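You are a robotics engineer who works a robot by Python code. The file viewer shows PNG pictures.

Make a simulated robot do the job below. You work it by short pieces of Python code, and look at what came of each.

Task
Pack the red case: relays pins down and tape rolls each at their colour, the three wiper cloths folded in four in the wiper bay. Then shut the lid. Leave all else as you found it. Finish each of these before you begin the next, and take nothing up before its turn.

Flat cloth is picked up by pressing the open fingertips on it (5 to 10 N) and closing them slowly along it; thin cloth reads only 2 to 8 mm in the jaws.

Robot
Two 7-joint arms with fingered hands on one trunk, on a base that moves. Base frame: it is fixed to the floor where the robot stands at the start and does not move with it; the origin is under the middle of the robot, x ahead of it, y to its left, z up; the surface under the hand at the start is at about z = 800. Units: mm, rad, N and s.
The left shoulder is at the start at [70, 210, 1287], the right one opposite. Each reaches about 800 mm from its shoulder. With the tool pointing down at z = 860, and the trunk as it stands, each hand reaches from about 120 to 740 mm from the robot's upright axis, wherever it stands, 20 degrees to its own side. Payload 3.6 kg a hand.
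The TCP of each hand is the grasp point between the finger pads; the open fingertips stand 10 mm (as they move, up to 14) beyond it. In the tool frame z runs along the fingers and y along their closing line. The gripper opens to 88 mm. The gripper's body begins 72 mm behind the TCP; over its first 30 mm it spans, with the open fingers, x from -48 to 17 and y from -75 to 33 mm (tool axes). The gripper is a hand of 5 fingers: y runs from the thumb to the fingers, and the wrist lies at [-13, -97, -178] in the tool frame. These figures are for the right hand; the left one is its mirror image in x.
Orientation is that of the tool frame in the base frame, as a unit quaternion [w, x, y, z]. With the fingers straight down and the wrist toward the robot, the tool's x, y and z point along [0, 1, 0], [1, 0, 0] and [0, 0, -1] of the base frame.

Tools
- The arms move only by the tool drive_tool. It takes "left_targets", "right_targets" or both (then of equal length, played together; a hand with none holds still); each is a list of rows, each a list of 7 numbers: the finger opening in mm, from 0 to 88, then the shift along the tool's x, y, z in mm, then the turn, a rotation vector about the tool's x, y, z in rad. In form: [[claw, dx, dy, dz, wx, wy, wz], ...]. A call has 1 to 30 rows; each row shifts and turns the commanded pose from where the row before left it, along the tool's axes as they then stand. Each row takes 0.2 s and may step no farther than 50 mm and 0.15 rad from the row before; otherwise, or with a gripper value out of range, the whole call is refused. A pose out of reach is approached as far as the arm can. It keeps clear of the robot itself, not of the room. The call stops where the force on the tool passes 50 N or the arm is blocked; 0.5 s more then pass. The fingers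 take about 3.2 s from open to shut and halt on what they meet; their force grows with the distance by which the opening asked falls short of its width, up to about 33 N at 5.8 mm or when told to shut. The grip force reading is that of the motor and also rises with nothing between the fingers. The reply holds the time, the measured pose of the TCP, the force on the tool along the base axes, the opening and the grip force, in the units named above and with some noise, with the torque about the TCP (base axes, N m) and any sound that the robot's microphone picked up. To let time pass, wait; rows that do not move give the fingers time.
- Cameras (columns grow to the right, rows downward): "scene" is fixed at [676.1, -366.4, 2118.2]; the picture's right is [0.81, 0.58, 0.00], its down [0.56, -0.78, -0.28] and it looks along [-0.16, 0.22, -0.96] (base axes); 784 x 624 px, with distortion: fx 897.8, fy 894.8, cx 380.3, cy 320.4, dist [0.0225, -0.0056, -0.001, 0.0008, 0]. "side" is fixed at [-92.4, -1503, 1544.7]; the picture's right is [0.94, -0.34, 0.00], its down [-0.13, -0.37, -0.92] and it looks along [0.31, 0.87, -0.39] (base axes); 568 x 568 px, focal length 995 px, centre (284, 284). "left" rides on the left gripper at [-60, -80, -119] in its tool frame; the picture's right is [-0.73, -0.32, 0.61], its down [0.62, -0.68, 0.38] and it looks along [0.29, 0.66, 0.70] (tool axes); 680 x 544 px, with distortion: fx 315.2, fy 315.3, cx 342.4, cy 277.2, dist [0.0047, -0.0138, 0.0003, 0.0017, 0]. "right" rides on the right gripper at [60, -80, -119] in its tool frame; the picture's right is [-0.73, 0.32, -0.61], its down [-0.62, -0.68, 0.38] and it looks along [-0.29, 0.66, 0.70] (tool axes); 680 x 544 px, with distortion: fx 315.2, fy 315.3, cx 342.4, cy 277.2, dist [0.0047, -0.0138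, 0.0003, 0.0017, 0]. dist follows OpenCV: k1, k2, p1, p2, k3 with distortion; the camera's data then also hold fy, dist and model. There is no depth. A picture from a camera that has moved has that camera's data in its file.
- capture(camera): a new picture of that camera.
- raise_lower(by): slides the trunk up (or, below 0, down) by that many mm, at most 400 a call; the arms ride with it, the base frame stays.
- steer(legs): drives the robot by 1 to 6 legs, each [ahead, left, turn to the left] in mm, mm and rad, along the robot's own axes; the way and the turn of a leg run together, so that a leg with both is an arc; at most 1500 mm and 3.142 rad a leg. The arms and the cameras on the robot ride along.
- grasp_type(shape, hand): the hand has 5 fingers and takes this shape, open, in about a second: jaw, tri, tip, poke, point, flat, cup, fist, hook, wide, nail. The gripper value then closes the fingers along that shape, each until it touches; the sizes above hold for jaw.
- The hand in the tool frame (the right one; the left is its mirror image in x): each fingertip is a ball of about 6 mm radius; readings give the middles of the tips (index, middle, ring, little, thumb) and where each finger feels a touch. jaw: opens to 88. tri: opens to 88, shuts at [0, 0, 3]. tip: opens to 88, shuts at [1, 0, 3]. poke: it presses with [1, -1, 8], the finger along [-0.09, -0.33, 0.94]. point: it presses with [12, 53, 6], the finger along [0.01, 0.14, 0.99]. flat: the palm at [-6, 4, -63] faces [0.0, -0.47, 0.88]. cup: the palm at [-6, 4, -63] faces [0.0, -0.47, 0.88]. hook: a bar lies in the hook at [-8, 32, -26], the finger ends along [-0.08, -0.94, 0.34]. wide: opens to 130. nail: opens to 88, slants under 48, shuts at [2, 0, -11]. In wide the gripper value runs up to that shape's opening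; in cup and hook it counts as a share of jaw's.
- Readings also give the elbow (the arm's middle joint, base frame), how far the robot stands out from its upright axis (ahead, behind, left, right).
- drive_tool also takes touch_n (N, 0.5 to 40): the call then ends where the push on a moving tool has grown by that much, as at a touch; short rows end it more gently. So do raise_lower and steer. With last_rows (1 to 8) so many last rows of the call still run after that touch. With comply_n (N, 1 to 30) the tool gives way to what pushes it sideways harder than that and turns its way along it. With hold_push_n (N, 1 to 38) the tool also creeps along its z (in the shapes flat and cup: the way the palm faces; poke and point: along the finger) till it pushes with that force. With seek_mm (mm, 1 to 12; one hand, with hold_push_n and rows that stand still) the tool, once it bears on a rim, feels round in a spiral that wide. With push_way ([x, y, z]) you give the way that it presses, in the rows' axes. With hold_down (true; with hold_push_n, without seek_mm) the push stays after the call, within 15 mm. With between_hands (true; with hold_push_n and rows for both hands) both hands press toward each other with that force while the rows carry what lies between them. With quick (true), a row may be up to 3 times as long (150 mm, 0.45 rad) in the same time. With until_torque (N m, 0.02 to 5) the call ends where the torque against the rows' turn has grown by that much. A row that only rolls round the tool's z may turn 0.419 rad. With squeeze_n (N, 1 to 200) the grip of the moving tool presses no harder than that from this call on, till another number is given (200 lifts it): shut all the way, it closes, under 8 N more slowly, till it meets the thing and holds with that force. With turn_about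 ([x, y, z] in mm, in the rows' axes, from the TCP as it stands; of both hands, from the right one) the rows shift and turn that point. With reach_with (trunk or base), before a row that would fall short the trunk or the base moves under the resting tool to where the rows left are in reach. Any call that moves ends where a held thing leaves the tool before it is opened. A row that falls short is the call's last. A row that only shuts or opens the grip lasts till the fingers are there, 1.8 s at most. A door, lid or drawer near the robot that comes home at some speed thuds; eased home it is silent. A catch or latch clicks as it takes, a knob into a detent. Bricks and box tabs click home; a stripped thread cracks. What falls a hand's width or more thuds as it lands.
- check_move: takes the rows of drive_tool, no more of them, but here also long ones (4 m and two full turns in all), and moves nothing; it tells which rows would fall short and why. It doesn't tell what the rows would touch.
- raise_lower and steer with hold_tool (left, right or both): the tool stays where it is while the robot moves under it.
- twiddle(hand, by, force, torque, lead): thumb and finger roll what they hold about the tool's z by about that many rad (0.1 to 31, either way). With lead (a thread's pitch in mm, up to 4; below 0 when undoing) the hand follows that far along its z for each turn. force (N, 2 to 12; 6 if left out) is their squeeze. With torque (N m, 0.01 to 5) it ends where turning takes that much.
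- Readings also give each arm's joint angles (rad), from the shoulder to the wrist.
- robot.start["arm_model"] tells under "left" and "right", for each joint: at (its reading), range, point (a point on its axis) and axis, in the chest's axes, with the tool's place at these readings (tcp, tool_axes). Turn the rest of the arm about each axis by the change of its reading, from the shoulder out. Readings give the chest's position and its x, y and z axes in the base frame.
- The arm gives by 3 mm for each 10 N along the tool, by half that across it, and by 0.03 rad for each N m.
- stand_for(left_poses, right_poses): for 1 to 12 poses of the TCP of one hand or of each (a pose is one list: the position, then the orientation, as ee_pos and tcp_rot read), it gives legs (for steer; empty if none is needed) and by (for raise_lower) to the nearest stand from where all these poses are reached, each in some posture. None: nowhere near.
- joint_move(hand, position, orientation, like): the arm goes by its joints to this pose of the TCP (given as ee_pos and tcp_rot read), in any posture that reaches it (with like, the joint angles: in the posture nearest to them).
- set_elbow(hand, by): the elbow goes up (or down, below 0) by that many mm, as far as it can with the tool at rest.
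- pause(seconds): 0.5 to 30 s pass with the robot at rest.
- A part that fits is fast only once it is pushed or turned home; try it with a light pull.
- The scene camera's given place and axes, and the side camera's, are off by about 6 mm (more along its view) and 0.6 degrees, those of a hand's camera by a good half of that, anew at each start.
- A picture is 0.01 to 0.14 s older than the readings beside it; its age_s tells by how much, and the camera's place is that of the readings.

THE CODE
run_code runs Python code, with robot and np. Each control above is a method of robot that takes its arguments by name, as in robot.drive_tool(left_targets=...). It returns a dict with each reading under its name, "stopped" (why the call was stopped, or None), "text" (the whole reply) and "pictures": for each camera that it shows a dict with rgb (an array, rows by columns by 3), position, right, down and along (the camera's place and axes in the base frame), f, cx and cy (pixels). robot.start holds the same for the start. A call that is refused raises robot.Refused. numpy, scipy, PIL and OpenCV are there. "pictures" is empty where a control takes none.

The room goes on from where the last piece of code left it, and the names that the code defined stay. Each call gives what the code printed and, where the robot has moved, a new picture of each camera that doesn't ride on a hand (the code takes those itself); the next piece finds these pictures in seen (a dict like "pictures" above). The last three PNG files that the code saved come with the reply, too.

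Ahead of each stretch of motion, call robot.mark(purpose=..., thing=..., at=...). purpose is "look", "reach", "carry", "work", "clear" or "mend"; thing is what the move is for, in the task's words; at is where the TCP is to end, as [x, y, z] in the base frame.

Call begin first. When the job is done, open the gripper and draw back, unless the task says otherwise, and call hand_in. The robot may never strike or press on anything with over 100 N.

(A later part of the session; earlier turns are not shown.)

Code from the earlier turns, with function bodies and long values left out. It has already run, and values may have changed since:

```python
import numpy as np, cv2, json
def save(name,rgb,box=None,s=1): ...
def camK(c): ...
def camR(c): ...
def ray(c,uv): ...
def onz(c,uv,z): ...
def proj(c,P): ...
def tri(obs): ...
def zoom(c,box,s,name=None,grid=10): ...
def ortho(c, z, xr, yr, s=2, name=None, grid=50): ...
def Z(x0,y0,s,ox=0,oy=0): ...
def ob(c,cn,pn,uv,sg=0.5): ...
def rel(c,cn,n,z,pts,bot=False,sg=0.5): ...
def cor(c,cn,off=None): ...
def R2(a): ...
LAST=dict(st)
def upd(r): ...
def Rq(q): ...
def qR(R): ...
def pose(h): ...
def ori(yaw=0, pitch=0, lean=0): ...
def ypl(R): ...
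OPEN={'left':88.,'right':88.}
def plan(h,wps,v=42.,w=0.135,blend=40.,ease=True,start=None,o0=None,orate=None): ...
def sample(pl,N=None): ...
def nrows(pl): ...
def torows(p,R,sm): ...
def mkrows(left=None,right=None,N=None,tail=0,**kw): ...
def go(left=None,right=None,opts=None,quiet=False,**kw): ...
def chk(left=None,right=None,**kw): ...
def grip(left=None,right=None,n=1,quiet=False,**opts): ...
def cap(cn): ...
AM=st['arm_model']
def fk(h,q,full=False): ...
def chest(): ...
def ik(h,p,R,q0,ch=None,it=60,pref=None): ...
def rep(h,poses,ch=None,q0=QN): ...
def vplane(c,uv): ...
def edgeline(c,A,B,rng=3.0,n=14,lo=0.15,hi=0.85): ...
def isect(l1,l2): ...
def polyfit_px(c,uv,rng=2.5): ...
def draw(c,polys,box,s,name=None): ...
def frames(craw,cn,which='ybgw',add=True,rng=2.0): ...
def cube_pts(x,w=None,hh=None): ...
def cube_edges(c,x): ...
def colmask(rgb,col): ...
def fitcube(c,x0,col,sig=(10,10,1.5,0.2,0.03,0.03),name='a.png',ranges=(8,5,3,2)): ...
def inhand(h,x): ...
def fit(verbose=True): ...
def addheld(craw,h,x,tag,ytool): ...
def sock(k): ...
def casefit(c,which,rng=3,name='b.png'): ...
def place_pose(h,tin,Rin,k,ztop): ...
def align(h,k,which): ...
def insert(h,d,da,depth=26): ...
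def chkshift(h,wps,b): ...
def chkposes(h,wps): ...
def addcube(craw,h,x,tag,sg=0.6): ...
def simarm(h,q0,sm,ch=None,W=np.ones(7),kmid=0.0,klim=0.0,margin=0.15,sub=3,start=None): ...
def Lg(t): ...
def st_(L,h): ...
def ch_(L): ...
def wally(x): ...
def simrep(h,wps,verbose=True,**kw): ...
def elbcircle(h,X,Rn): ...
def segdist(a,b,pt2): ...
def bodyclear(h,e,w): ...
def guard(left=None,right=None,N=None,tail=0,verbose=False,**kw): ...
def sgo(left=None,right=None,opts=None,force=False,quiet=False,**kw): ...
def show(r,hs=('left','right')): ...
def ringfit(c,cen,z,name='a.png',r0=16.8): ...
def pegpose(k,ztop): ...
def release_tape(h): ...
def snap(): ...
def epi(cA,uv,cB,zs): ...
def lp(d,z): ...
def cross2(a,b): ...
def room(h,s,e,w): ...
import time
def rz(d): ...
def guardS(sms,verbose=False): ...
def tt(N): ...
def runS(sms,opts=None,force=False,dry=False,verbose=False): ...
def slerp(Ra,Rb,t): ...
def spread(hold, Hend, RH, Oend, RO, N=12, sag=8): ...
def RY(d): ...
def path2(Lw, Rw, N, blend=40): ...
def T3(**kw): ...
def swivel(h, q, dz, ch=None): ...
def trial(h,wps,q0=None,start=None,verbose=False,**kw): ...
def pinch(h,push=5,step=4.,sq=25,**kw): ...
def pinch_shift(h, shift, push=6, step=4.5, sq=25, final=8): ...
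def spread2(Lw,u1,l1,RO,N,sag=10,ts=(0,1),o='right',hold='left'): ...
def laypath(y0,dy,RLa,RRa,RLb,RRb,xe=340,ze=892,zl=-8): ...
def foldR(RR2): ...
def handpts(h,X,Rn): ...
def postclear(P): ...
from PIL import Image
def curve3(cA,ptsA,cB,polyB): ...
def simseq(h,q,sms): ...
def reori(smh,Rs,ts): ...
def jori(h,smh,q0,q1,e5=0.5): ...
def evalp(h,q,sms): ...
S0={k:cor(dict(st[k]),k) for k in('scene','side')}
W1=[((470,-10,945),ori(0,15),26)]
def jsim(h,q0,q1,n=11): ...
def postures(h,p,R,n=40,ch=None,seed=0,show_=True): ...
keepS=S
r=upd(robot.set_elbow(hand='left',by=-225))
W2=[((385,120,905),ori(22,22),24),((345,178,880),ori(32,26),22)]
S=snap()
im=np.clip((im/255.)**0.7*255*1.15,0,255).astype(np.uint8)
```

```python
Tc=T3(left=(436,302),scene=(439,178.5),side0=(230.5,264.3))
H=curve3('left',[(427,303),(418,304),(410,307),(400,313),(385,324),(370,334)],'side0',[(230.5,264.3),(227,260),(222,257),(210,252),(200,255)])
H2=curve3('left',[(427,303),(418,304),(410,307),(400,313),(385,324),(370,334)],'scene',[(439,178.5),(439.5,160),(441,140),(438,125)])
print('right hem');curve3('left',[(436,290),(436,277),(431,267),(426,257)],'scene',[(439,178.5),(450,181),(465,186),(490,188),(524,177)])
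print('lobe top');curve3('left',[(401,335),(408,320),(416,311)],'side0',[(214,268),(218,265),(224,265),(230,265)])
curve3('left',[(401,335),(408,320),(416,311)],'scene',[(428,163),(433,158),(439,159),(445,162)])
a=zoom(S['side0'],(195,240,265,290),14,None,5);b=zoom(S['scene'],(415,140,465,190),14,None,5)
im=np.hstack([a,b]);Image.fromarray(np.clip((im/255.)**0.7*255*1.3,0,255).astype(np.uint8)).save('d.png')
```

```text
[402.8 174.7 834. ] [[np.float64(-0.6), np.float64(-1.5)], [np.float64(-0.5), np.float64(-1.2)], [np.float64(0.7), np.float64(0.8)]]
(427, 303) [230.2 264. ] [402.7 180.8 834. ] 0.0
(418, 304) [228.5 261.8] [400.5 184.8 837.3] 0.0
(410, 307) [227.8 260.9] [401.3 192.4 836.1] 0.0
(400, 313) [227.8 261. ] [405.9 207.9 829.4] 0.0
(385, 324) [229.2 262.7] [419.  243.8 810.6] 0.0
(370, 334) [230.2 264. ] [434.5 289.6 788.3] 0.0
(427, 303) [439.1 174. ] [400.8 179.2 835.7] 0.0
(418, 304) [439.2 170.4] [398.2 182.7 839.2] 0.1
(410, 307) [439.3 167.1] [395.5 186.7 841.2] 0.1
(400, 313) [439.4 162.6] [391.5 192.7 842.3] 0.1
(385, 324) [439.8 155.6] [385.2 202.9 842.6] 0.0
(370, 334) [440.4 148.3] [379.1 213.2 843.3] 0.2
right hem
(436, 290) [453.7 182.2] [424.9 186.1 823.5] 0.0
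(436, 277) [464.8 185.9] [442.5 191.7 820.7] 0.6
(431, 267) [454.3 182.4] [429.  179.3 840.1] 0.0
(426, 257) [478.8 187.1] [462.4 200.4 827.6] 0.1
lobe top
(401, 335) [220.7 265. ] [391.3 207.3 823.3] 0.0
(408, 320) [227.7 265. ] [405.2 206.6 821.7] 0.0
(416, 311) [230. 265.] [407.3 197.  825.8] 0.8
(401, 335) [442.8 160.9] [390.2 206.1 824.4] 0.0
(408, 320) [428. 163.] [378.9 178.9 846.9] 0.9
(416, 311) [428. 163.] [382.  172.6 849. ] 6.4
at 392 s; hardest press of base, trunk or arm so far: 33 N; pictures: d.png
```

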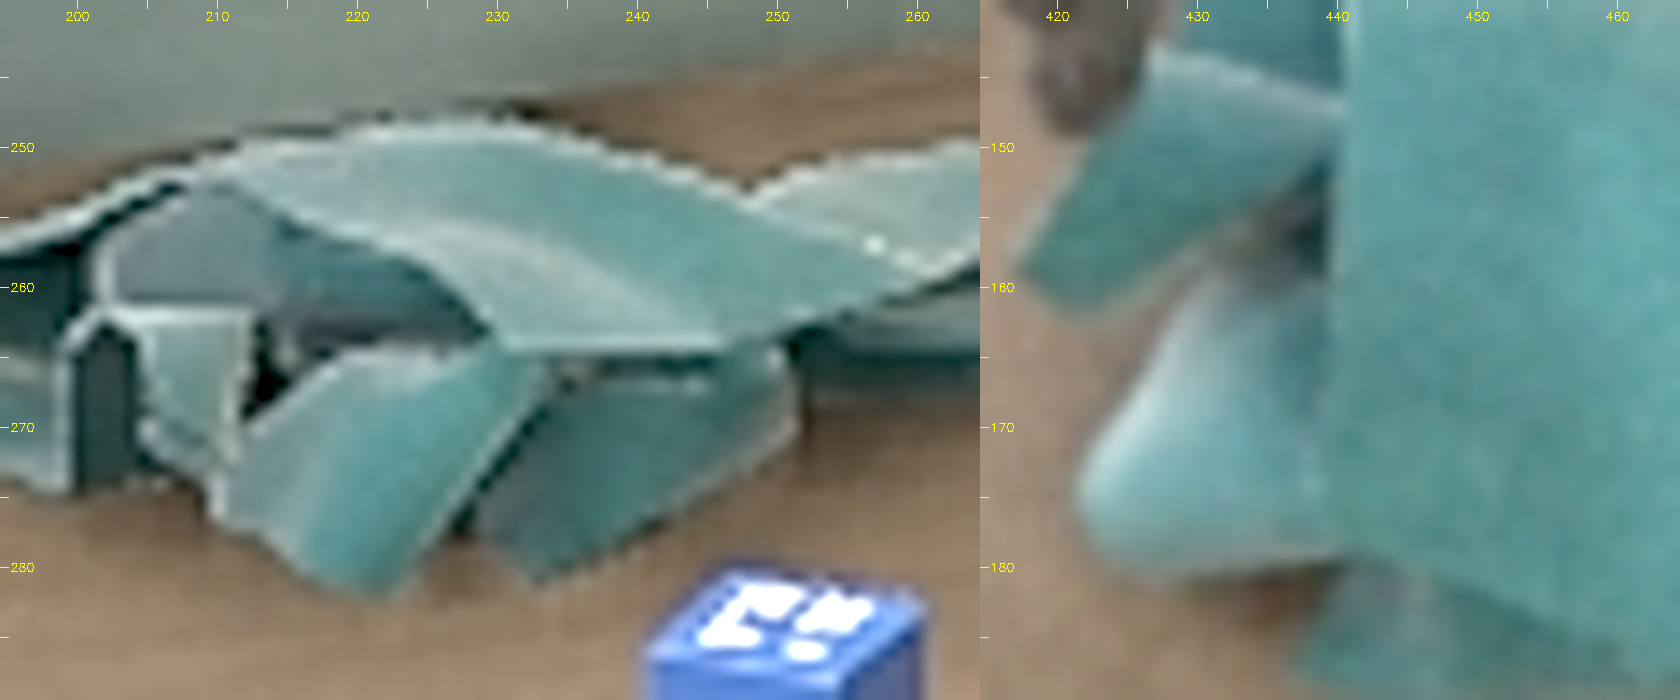

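```python
Rt=ori(38,37,0);Pp=np.array([405,196,840.]);G=Pp-2.5*Rt.apply([0,0,1]);n_=np.array([np.cos(np.radians(38)),np.sin(np.radians(38)),0])
robot.mark(purpose='reach',thing='teal wiper cloth, top corner',at=G.round(0).tolist())
sgo(left=[(G-20*n_+[0,0,22],ori(37,35),20),(G-13*n_+[0,0,2],Rt,20),(G,Rt,20)],v=16,blend=8)
time.sleep(.3);S=snap()
im=zoom(S['left'],(290,260,460,430),6,None,10);Image.fromarray(np.clip((im/255.)**0.7*255*1.15,0,255).astype(np.uint8)).save('d.png')
a=zoom(S['side'],(180,235,250,285),12,None,5);b=zoom(S['scene'],(405,140,465,190),12,None,5)
im=np.hstack([a,b]);Image.fromarray(np.clip((im/255.)**0.7*255*1.3,0,255).astype(np.uint8)).save('e.png')
print(LAST['left_fingertips'])
```

```text
left: 7 rows, joint margin 0.33 (j1, row 1), room 193, worst swing 13, body 36, err 0, end q [-0.53  0.1   0.29  1.86 -1.1  -0.41  1.43] elbow [ -19.   17. 1011.] OK
left t 394.4 [404.9 195.  841.6] [38.04 36.87 -0.2 ] F [-0.7, -2.0, 1.1] open 20.2 grip 0.1 touch None
   elbows [-23.0, 51.0, 1020.0] [208.0, -714.0, 1180.0]
[[-7.0, 15.9, 2.8], [8.1, 16.1, 4.1], [20.8, -6.0, -47.8], [30.2, -7.7, -51.8], [-0.4, -17.3, 2.9]]
at 394 s; hardest press of base, trunk or arm so far: 33 N; pictures: scene, side, d.png, e.png
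```

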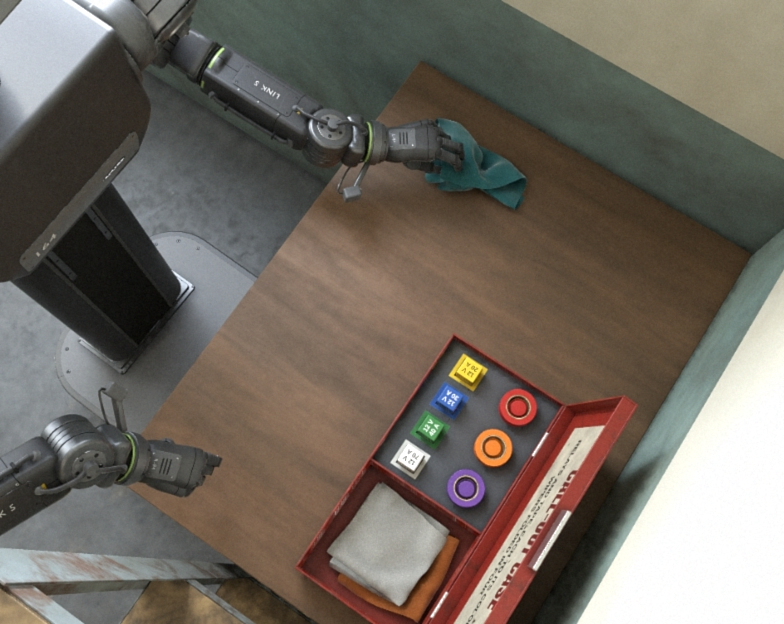

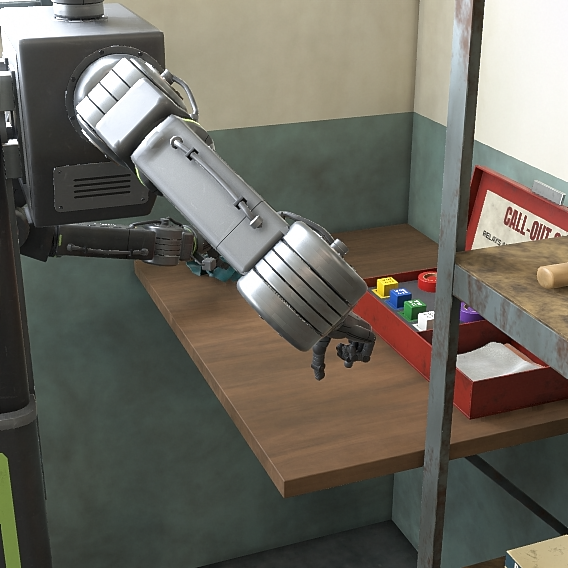

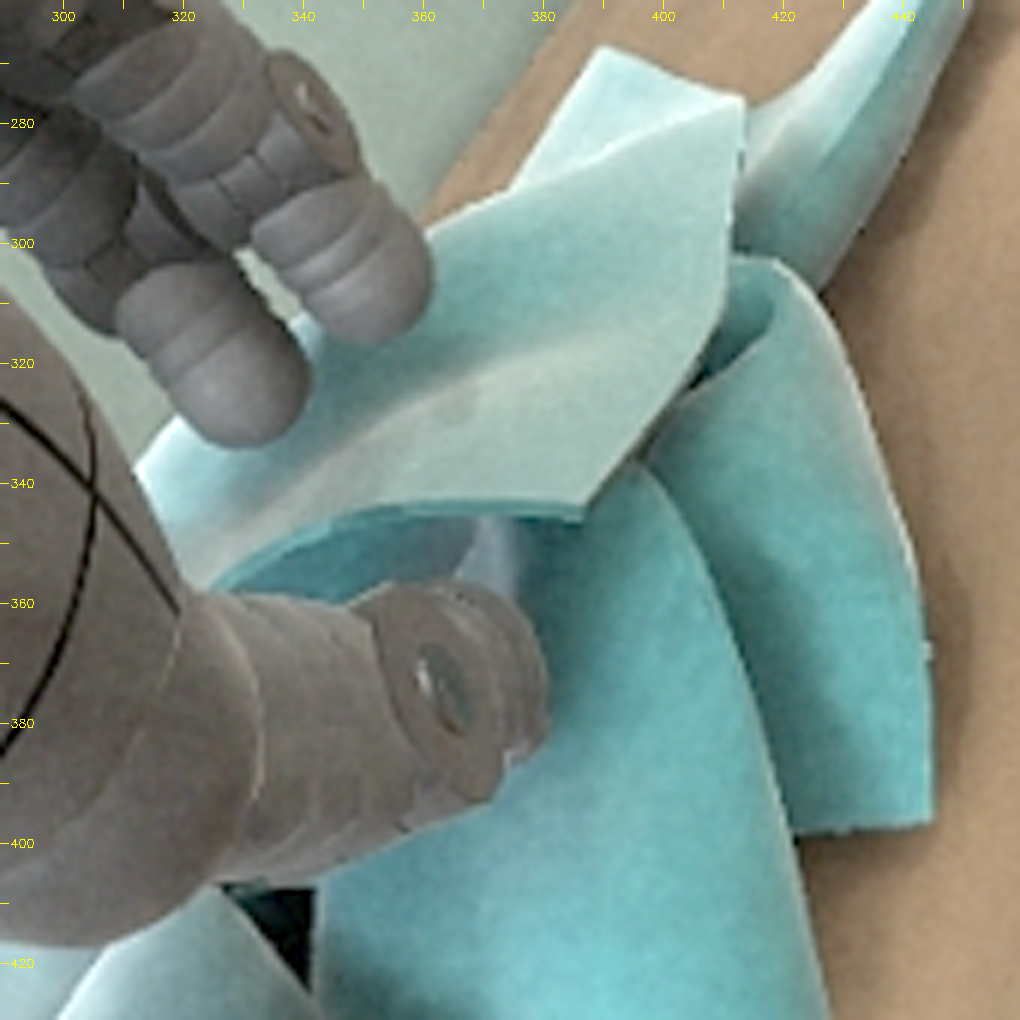

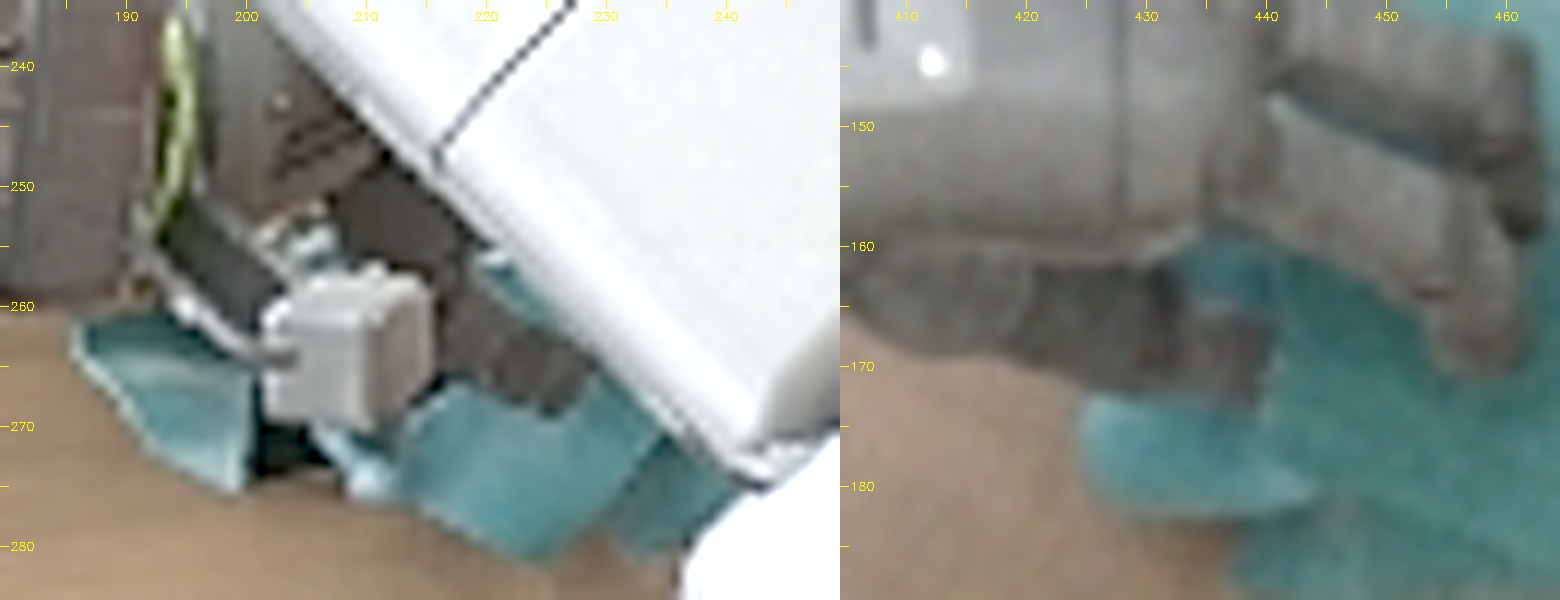

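```python
rows=[[o,0,0,0,0,0,0] for o in (15,10,5,0,0,0)]
r=upd(robot.drive_tool(left_targets=rows,squeeze_n=11));OPEN['left']=0;show(r,['left']);print(LAST['left_fingertips'])
robot.mark(purpose='work',thing='teal wiper cloth (lift by a corner to shake it out)',at=[402,185,880])
sgo(left=[((402,185,880),ori(33,34),0)],v=16)
time.sleep(.3);S=snap()
im=zoom(S['left'],(290,260,530,500),4,None,10);Image.fromarray(np.clip((im/255.)**0.7*255*1.15,0,255).astype(np.uint8)).save('d.png')
```

```text
left t 396.7 [404.7 195.  841.7] [38.04 36.87 -0.2 ] F [-0.8, -1.8, 0.9] open 5.0 grip 11.2 touch None
[[-7.1, 6.8, 3.1], [7.3, 6.5, 2.6], [20.2, -5.8, -53.0], [30.4, -5.5, -57.5], [-1.4, -4.3, 0.3]]
left: 4 rows, joint margin 0.47 (j4, row 4), room 188, worst swing 21, body 61, err 0, end q [-0.66  0.37  0.17  2.05 -0.82 -0.62  1.37] elbow [ -39.   96. 1046.] OK
left t 398.1 [402.2 184.5 879.6] [33.08 34.25  0.23] F [-0.1, -1.6, 0.3] open 3.1 grip 10.8 touch None
   elbows [-40.0, 92.0, 1045.0] [208.0, -714.0, 1180.0]
at 398 s; hardest press of base, trunk or arm so far: 33 N; pictures: scene, side, d.png
```

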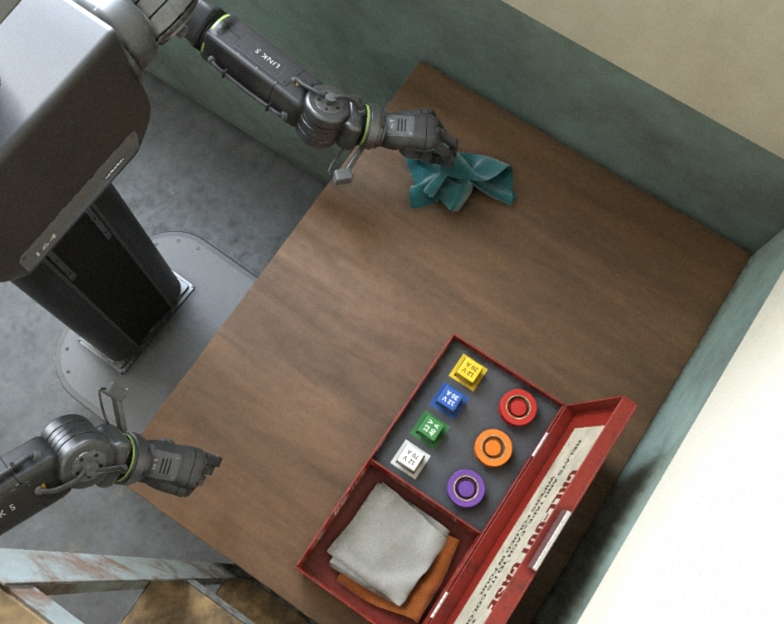

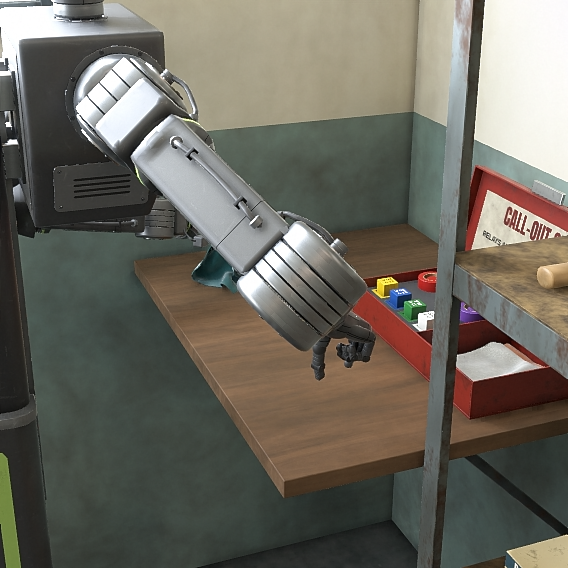

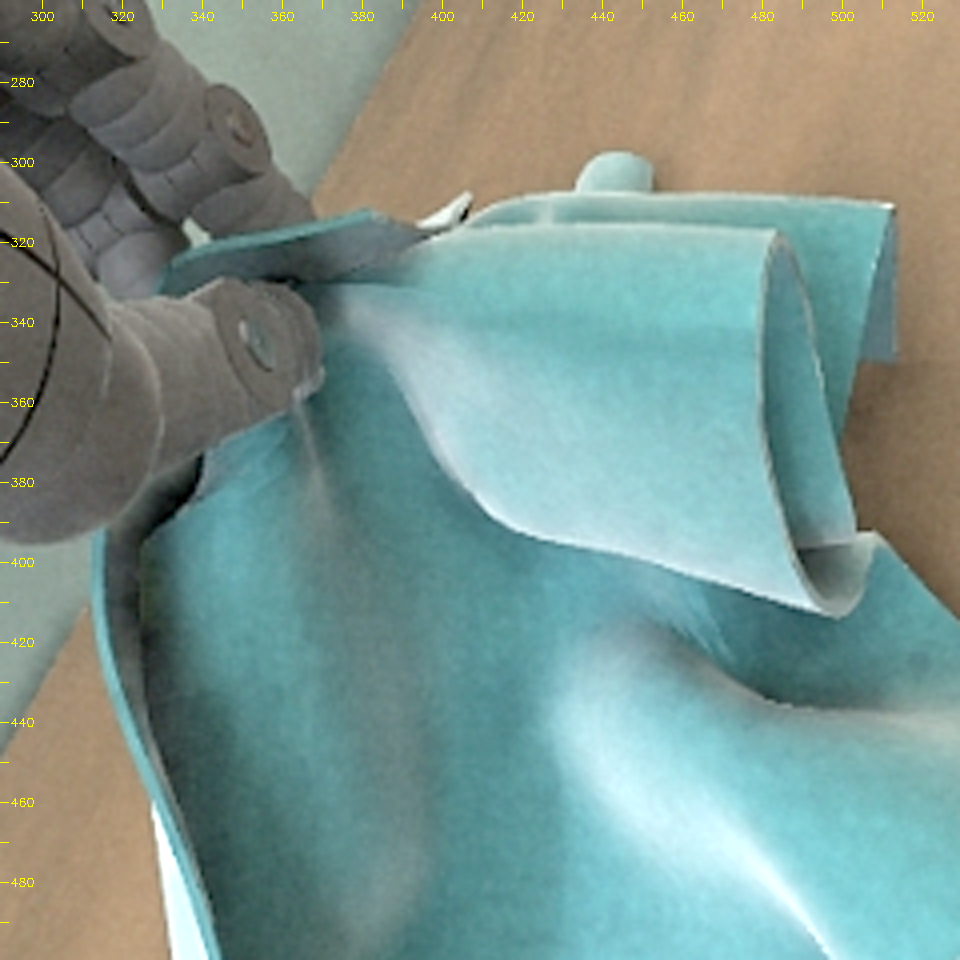

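```python
S=snap()
Image.fromarray(S['left']['rgb']).resize((1360,1088)).save('l.png')
im=zoom(S['left'],(315,295,415,395),10,None,10);Image.fromarray(np.clip((im/255.)**0.7*255*1.15,0,255).astype(np.uint8)).save('d.png')
a=zoom(S['side'],(180,235,250,300),10,None,5);b=zoom(S['scene'],(395,130,525,215),8,None,10)
im=np.hstack([a,b[:650]]);Image.fromarray(np.clip((im/255.)**0.7*255*1.3,0,255).astype(np.uint8)).save('e.png')
print(LAST['left_fingertips'])
```

```text
[[-7.1, 6.8, 3.1], [7.2, 4.5, 1.9], [20.8, -3.7, -54.8], [30.2, -4.9, -60.5], [-1.4, -4.3, 0.3]]
at 398 s; hardest press of base, trunk or arm so far: 33 N; pictures: l.png, d.png, e.png
```

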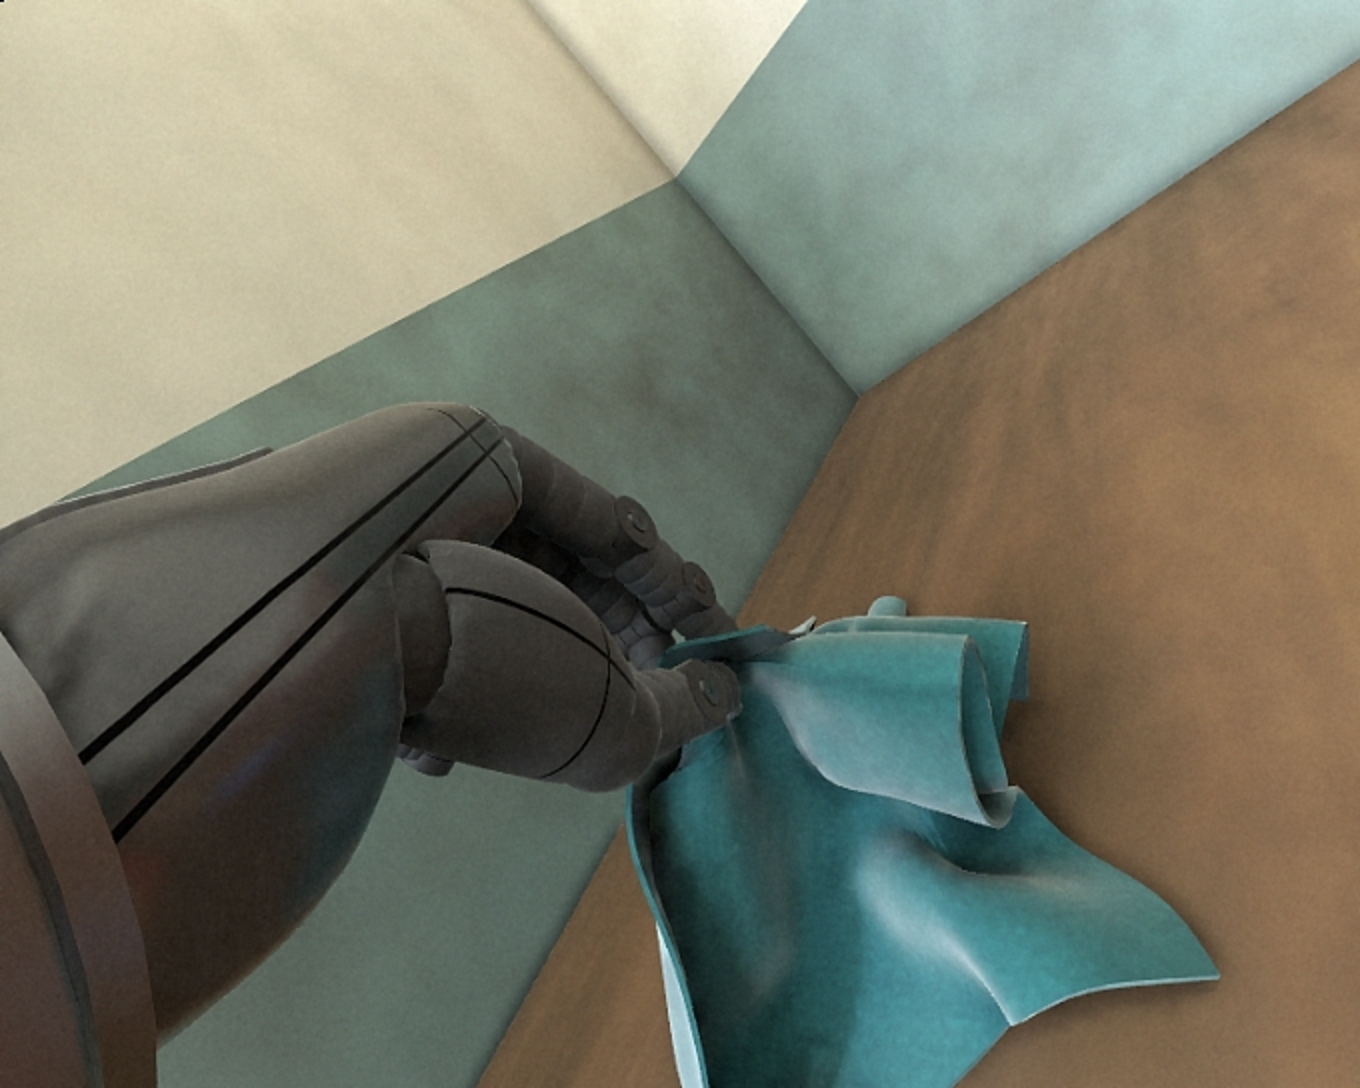

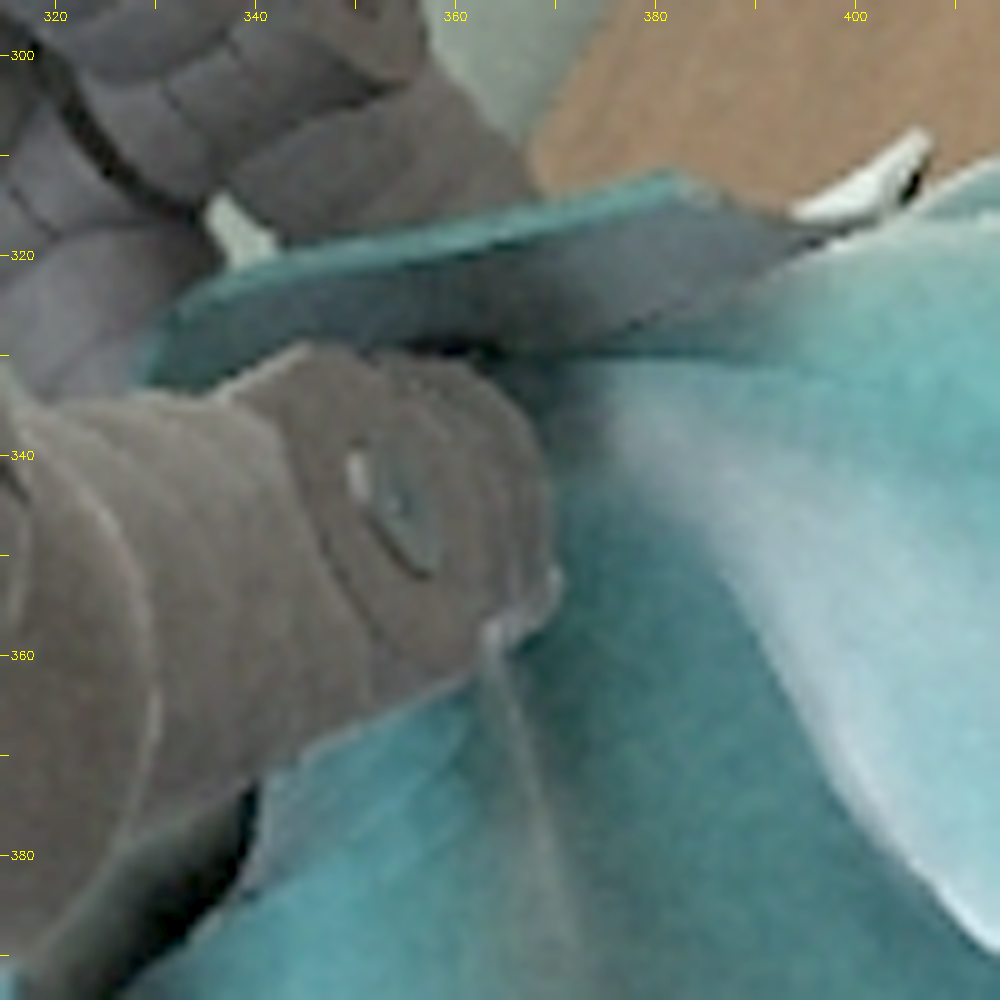

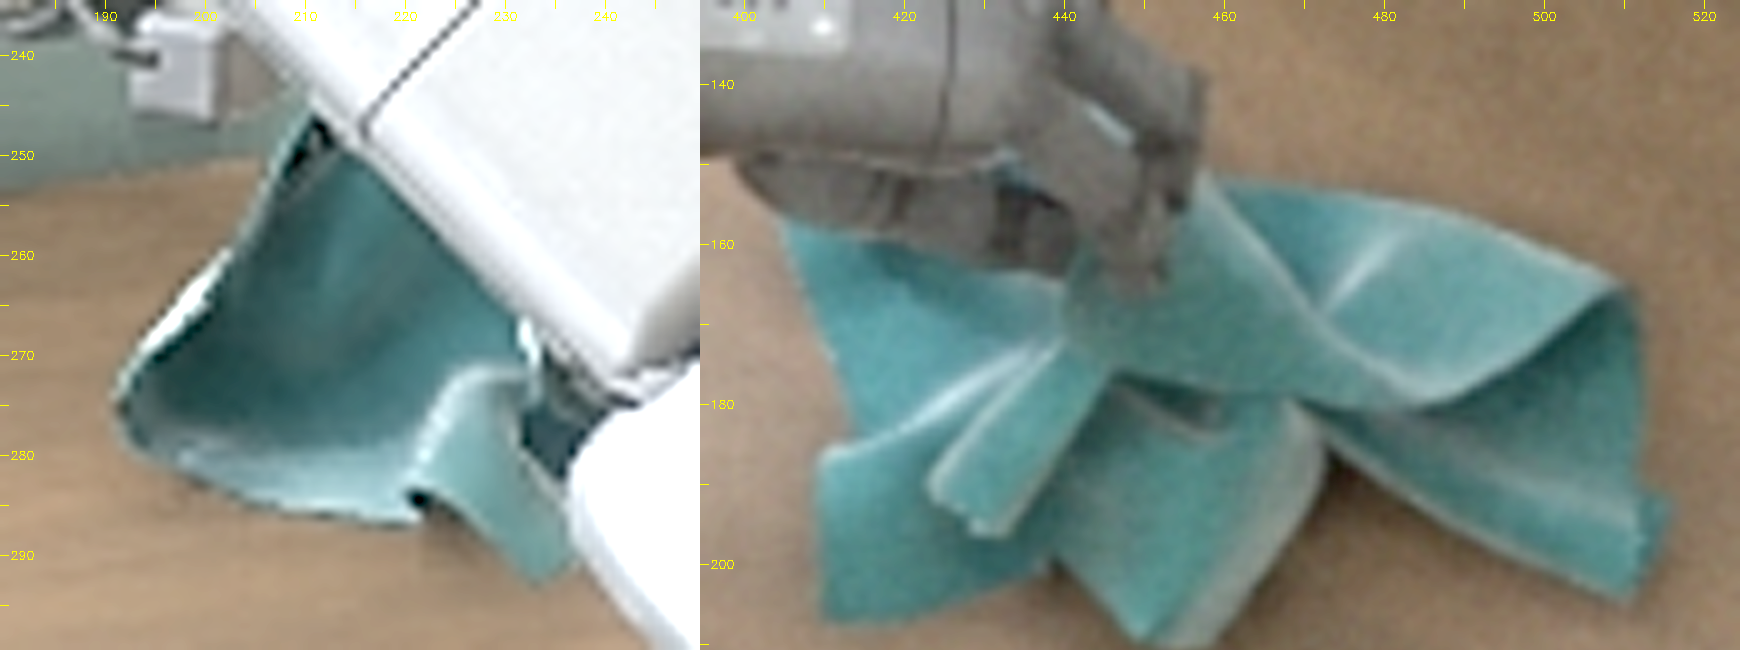

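```python
W=[((415,150,985),ori(18,30),0),((470,-70,1095),ori(-25,22),0)]
guard(left=W,v=34,blend=60,verbose=True)
```

```text
left: 12 rows, joint margin 0.00 (j4, row 6), room 5, worst swing 3, body 87, err 24, end q [ 1.16  1.33 -1.44  2.51  0.41 -0.86  1.15] elbow [ 207.  270. 1252.] NOT OK
    [404. 179. 897.] [30. 34.  0.] [-0.69  0.43  0.17  2.11 -0.73 -0.64  1.33] [ -42.  112. 1056.]
    [408. 168. 929.] [26. 32. -0.] [-0.75  0.56  0.19  2.23 -0.57 -0.7   1.26] [ -41.  147. 1079.]
    [413. 155. 960.] [21. 31. -0.] [-0.8   0.69  0.22  2.33 -0.43 -0.75  1.22] [ -34.  179. 1104.]
    [419. 134. 986.] [16. 30. -0.] [-0.83  0.8   0.26  2.42 -0.3  -0.79  1.19] [ -21.  205. 1126.]
    [ 426.  108. 1006.] [10. 28. -1.] [-0.83  0.91  0.26  2.48 -0.2  -0.81  1.16] [  -2.  226. 1144.]
    [ 433.   78. 1021.] [ 4. 27. -1.] [-0.78  1.03  0.23  2.51 -0.13 -0.84  1.15] [  26.  245. 1159.]
    [ 440.   48. 1036.] [-2. 26. -1.] [-0.73  1.25  0.17  2.51 -0.1  -0.86  1.29] [  72.  271. 1199.]
    [ 448.   19. 1051.] [-8. 25. -1.] [-0.39  1.52 -0.18  2.51 -0.1  -0.87  1.5 ] [ 132.  285. 1257.]
    [ 455.  -11. 1065.] [-14.  24.  -1.] [ 0.12  1.44 -0.57  2.51  0.12 -0.85  1.28] [ 144.  281. 1236.]
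    [ 463.  -40. 1080.] [-19.  23.  -0.] [ 0.6   1.39 -0.94  2.51  0.3  -0.87  1.16] [ 172.  276. 1233.]
    [ 468.  -61. 1091.] [-23.  22.  -0.] [ 0.94  1.35 -1.23  2.51  0.39 -0.87  1.13] [ 195.  272. 1241.]
    [ 470.  -70. 1095.] [-25.  22.   0.] [ 1.16  1.33 -1.44  2.51  0.41 -0.86  1.15] [ 207.  270. 1252.]
at 398 s; hardest press of base, trunk or arm so far: 33 N; pictures: none, as the robot has not moved
```

```python
for W in ([((450,150,975),ori(15,22),0),((520,-10,1060),ori(-20,12),0),((515,-110,1090),ori(-45,10,-10),0)],
          [((460,150,970),ori(15,20),0),((530,-10,1060),ori(-25,12),0),((510,-120,1090),ori(-60,10,-20),0)],
          [((460,150,970),ori(15,20),0),((530,-10,1060),ori(-25,12),0),((520,-100,1075),ori(-30,12,0),0)]):
    guard(left=W,v=34,blend=60)
guard(left=W,v=34,blend=60,verbose=True)
```

```text
left: 14 rows, joint margin 0.14 (j6, row 14), room 20, worst swing 4, body 91, err 0, end q [ 0.68  0.83 -0.69  2.28  0.82 -1.27  0.25] elbow [ 269.  193. 1131.] OK
left: 16 rows, joint margin 0.21 (j4, row 6), room 20, worst swing 5, body 91, err 0, end q [ 0.69  0.86 -0.73  2.3   0.84 -1.17 -0.  ] elbow [ 266.  199. 1136.] OK
left: 14 rows, joint margin 0.17 (j6, row 14), room 20, worst swing 4, body 91, err 0, end q [ 0.57  0.84 -0.62  2.27  0.74 -1.24  0.49] elbow [ 251.  194. 1117.] OK
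left: 14 rows, joint margin 0.17 (j6, row 14), room 20, worst swing 4, body 91, err 0, end q [ 0.57  0.84 -0.62  2.27  0.74 -1.24  0.49] elbow [ 251.  194. 1117.] OK
    [411. 179. 893.] [30. 32. -0.] [-0.67  0.47  0.15  2.1  -0.68 -0.67  1.3 ] [ -33.  121. 1056.]
    [427. 170. 919.] [25. 28. -0.] [-0.66  0.65  0.14  2.18 -0.43 -0.76  1.21] [ -13.  168. 1079.]
    [443. 158. 943.] [20. 24. -0.] [-0.64  0.83  0.14  2.24 -0.2  -0.84  1.15] [  13.  207. 1106.]
    [458. 142. 966.] [15. 20. -0.] [-0.6   0.99  0.14  2.27  0.02 -0.89  1.11] [  44.  237. 1134.]
    [472. 121. 985.] [ 8. 19. -0.] [-0.53  1.1   0.11  2.29  0.15 -0.87  1.06] [  69.  254. 1156.]
    [ 483.   97. 1000.] [ 1. 17. -1.] [-0.41  1.2   0.02  2.3   0.26 -0.86  1.02] [  96.  265. 1175.]
    [ 495.   71. 1014.] [-5. 16. -1.] [-0.21  1.26 -0.14  2.3   0.4  -0.85  0.94] [ 121.  269. 1185.]
    [ 506.   45. 1029.] [-11.  15.  -1.] [ 0.01  1.24 -0.28  2.29  0.56 -0.88  0.78] [ 143.  266. 1180.]
    [ 517.   20. 1043.] [-18.  13.  -0.] [ 0.21  1.18 -0.39  2.26  0.71 -0.93  0.6 ] [ 166.  257. 1168.]
    [ 524.   -8. 1055.] [-24.  12.  -0.] [ 0.37  1.1  -0.47  2.23  0.84 -1.    0.45] [ 191.  246. 1157.]
    [ 526.  -38. 1064.] [-27.  12.   0.] [ 0.46  1.01 -0.52  2.24  0.82 -1.09  0.45] [ 213.  230. 1142.]
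    [ 523.  -69. 1070.] [-28.  12.   0.] [ 0.52  0.92 -0.57  2.26  0.78 -1.17  0.47] [ 232.  213. 1128.]
    [ 521.  -91. 1073.] [-29.  12.  -0.] [ 0.56  0.86 -0.61  2.27  0.75 -1.22  0.48] [ 246.  200. 1121.]
    [ 520. -100. 1075.] [-30.  12.  -0.] [ 0.57  0.84 -0.62  2.27  0.74 -1.24  0.49] [ 251.  194. 1117.]
at 398 s; hardest press of base, trunk or arm so far: 33 N; pictures: none, as the robot has not moved
```

```python
W=[((440,120,935),ori(20,26),0),((505,-30,1015),ori(-12,18),0),((515,-110,1078),ori(-40,14,-8),0)]
robot.mark(purpose='carry',thing='teal wiper cloth (to the folding place, hanging)',at=[515,-110,1078])
sgo(left=W,v=32,blend=60)
time.sleep(2);S=snap()
Image.fromarray(S['left']['rgb']).resize((1020,816)).save('l.png');Image.fromarray(S['right']['rgb']).resize((1020,816)).save('r.png')
zoom(S['scene'],(320,260,480,420),6,'s.png',10)
```

```text
left: 14 rows, joint margin 0.15 (j4, row 7), room 73, worst swing 15, body 86, err 0, end q [ 0.54  0.81 -0.61  2.3   0.7  -1.23  0.3 ] elbow [ 249.  188. 1109.] OK
left t 401.7 [ 515.4 -109.4 1078.3] [-40.11  13.74  -7.99] F [0.4, 0.1, -0.2] open 2.5 grip 11.4 touch None
   elbows [250.0, 190.0, 1109.0] [207.0, -714.0, 1180.0]
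at 402 s; hardest press of base, trunk or arm so far: 33 N; pictures: scene, side, l.png, r.png, s.png
```

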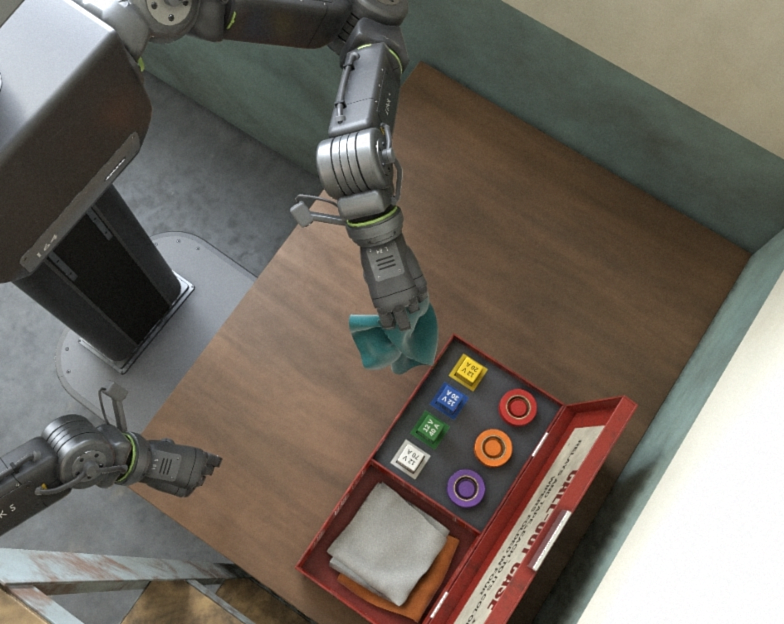

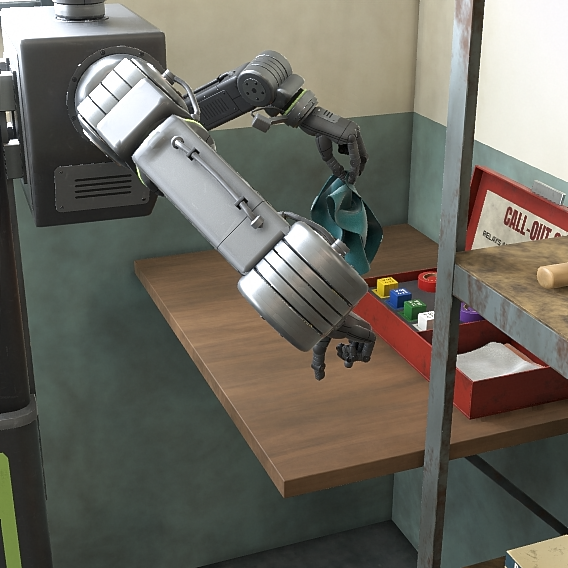

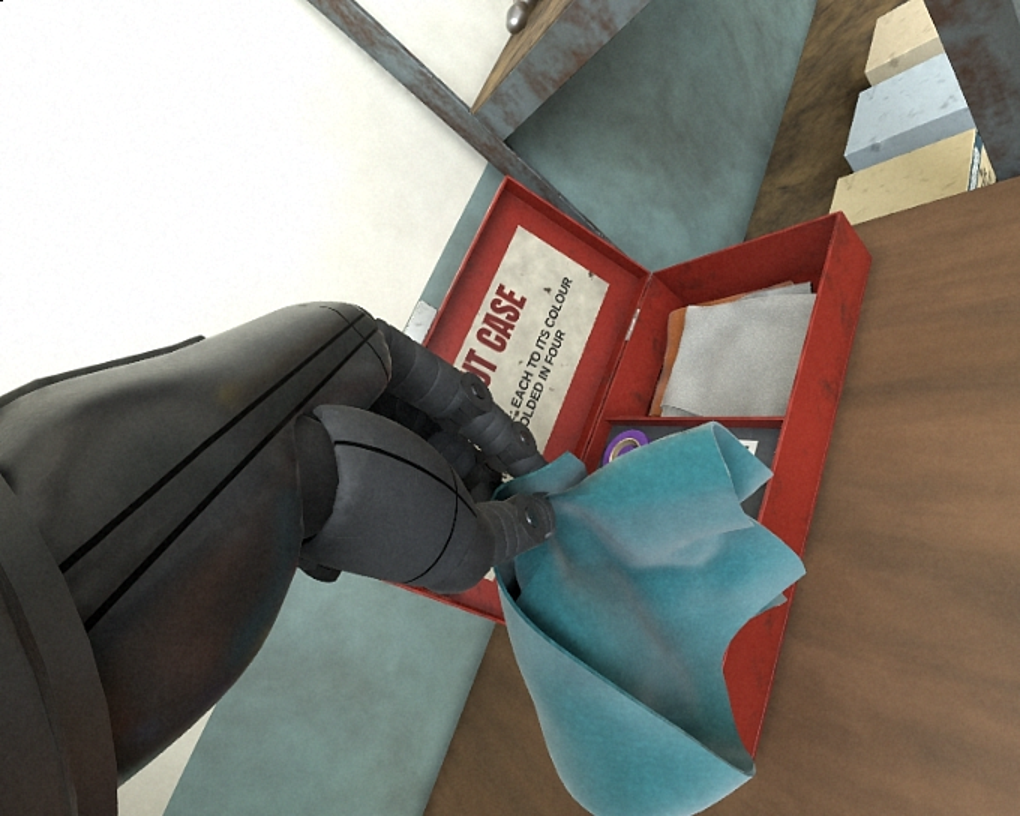

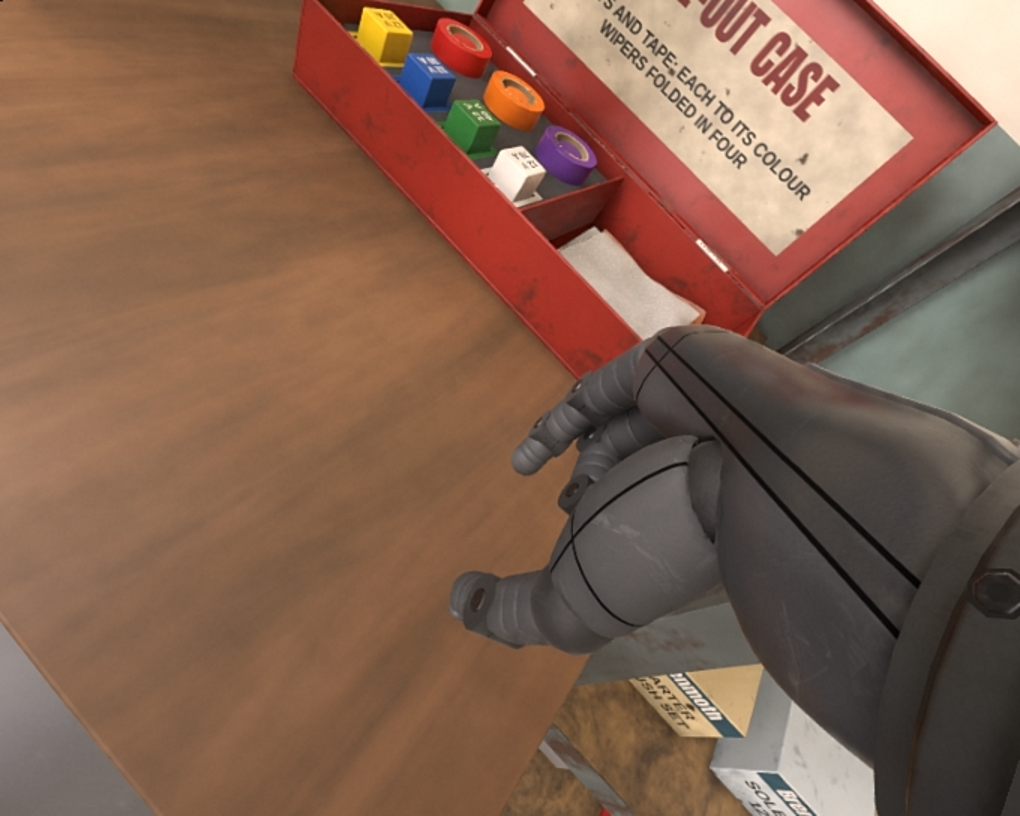

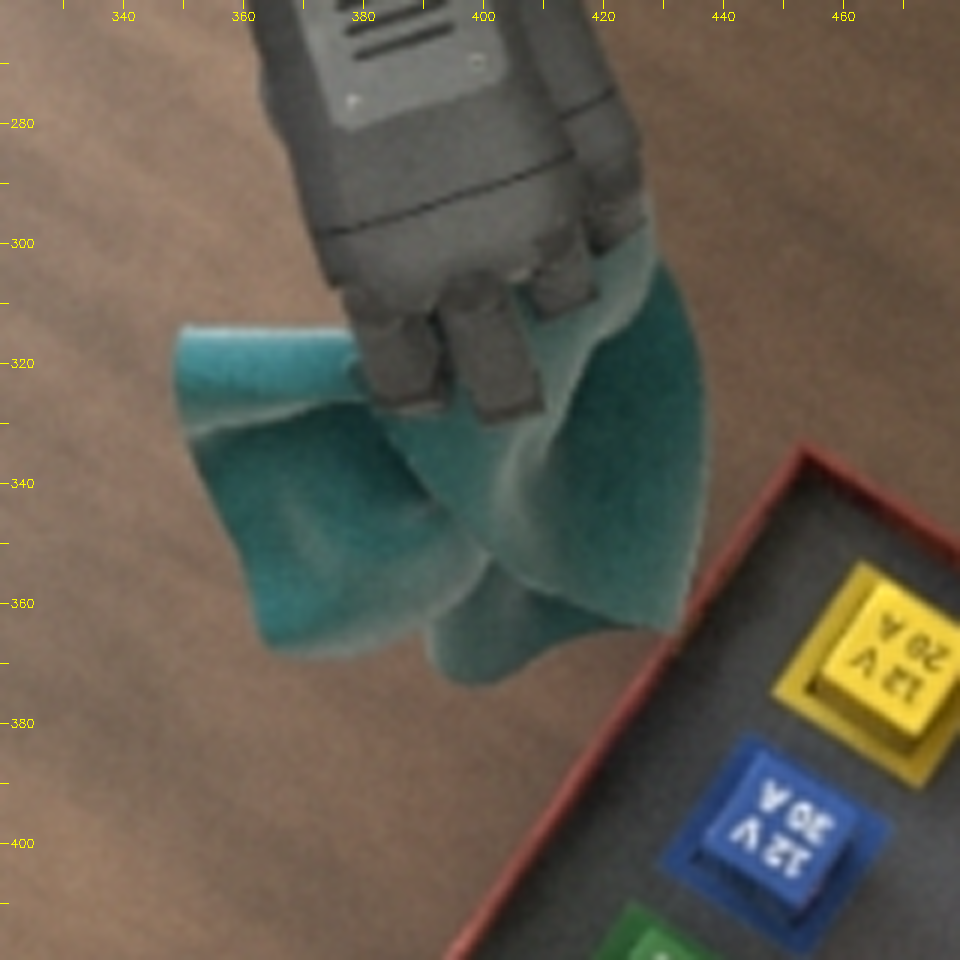

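```python
def br(im,g=0.7,k=1.2): return np.clip((im/255.)**g*255*k,0,255).astype(np.uint8)
Image.fromarray(br(zoom(S['side'],(295,160,400,290),8,None,10),.6,1.3)).save('d.png')
Image.fromarray(br(zoom(S['left'],(400,260,580,544),4,None,10),.8,1.1)).save('e.png')
for uv in [(536,380),(515,317),(524,400),(502,515),(476,283)]:
    d=ray(S['left'],np.array(uv,float))[0];o=np.array(S['left']['position'])
    print(uv,[( (o+d*s_).round(0).tolist(),proj(S['scene'],o+d*s_).round(0).tolist(),proj(S['side'],o+d*s_).round(0).tolist()) for s_ in(180,220,260,300,340)])
```

```text
(536, 380) [([471.0, -124.0, 1000.0], [359.0, 322.0], [325.0, 229.0]), ([488.0, -130.0, 965.0], [368.0, 339.0], [336.0, 250.0]), ([506.0, -135.0, 929.0], [376.0, 356.0], [346.0, 271.0]), ([523.0, -141.0, 893.0], [384.0, 372.0], [357.0, 291.0]), ([540.0, -146.0, 858.0], [391.0, 387.0], [367.0, 310.0])]
(515, 317) [([482.0, -150.0, 1012.0], [354.0, 339.0], [337.0, 227.0]), ([502.0, -161.0, 979.0], [362.0, 361.0], [351.0, 247.0]), ([521.0, -172.0, 946.0], [369.0, 381.0], [365.0, 268.0]), ([541.0, -183.0, 913.0], [377.0, 401.0], [378.0, 288.0]), ([561.0, -194.0, 880.0], [383.0, 420.0], [391.0, 307.0])]
(524, 400) [([474.0, -114.0, 1001.0], [366.0, 317.0], [324.0, 227.0]), ([492.0, -117.0, 965.0], [376.0, 333.0], [334.0, 247.0]), ([510.0, -120.0, 929.0], [385.0, 349.0], [345.0, 267.0]), ([528.0, -123.0, 894.0], [394.0, 364.0], [355.0, 286.0]), ([545.0, -126.0, 858.0], [402.0, 378.0], [365.0, 305.0])]
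(502, 515) [([470.0, -65.0, 1002.0], [385.0, 286.0], [310.0, 217.0]), ([487.0, -57.0, 966.0], [398.0, 296.0], [318.0, 235.0]), ([504.0, -50.0, 931.0], [411.0, 306.0], [325.0, 252.0]), ([521.0, -42.0, 895.0], [423.0, 316.0], [333.0, 268.0]), ([538.0, -34.0, 860.0], [434.0, 325.0], [340.0, 284.0])]
(476, 283) [([498.0, -161.0, 1028.0], [359.0, 350.0], [350.0, 219.0]), ([521.0, -174.0, 998.0], [368.0, 374.0], [366.0, 238.0]), ([544.0, -188.0, 968.0], [376.0, 397.0], [383.0, 256.0]), ([568.0, -201.0, 939.0], [385.0, 420.0], [399.0, 275.0]), ([591.0, -215.0, 909.0], [393.0, 441.0], [415.0, 293.0])]
at 402 s; hardest press of base, trunk or arm so far: 33 N; pictures: d.png, e.png
```

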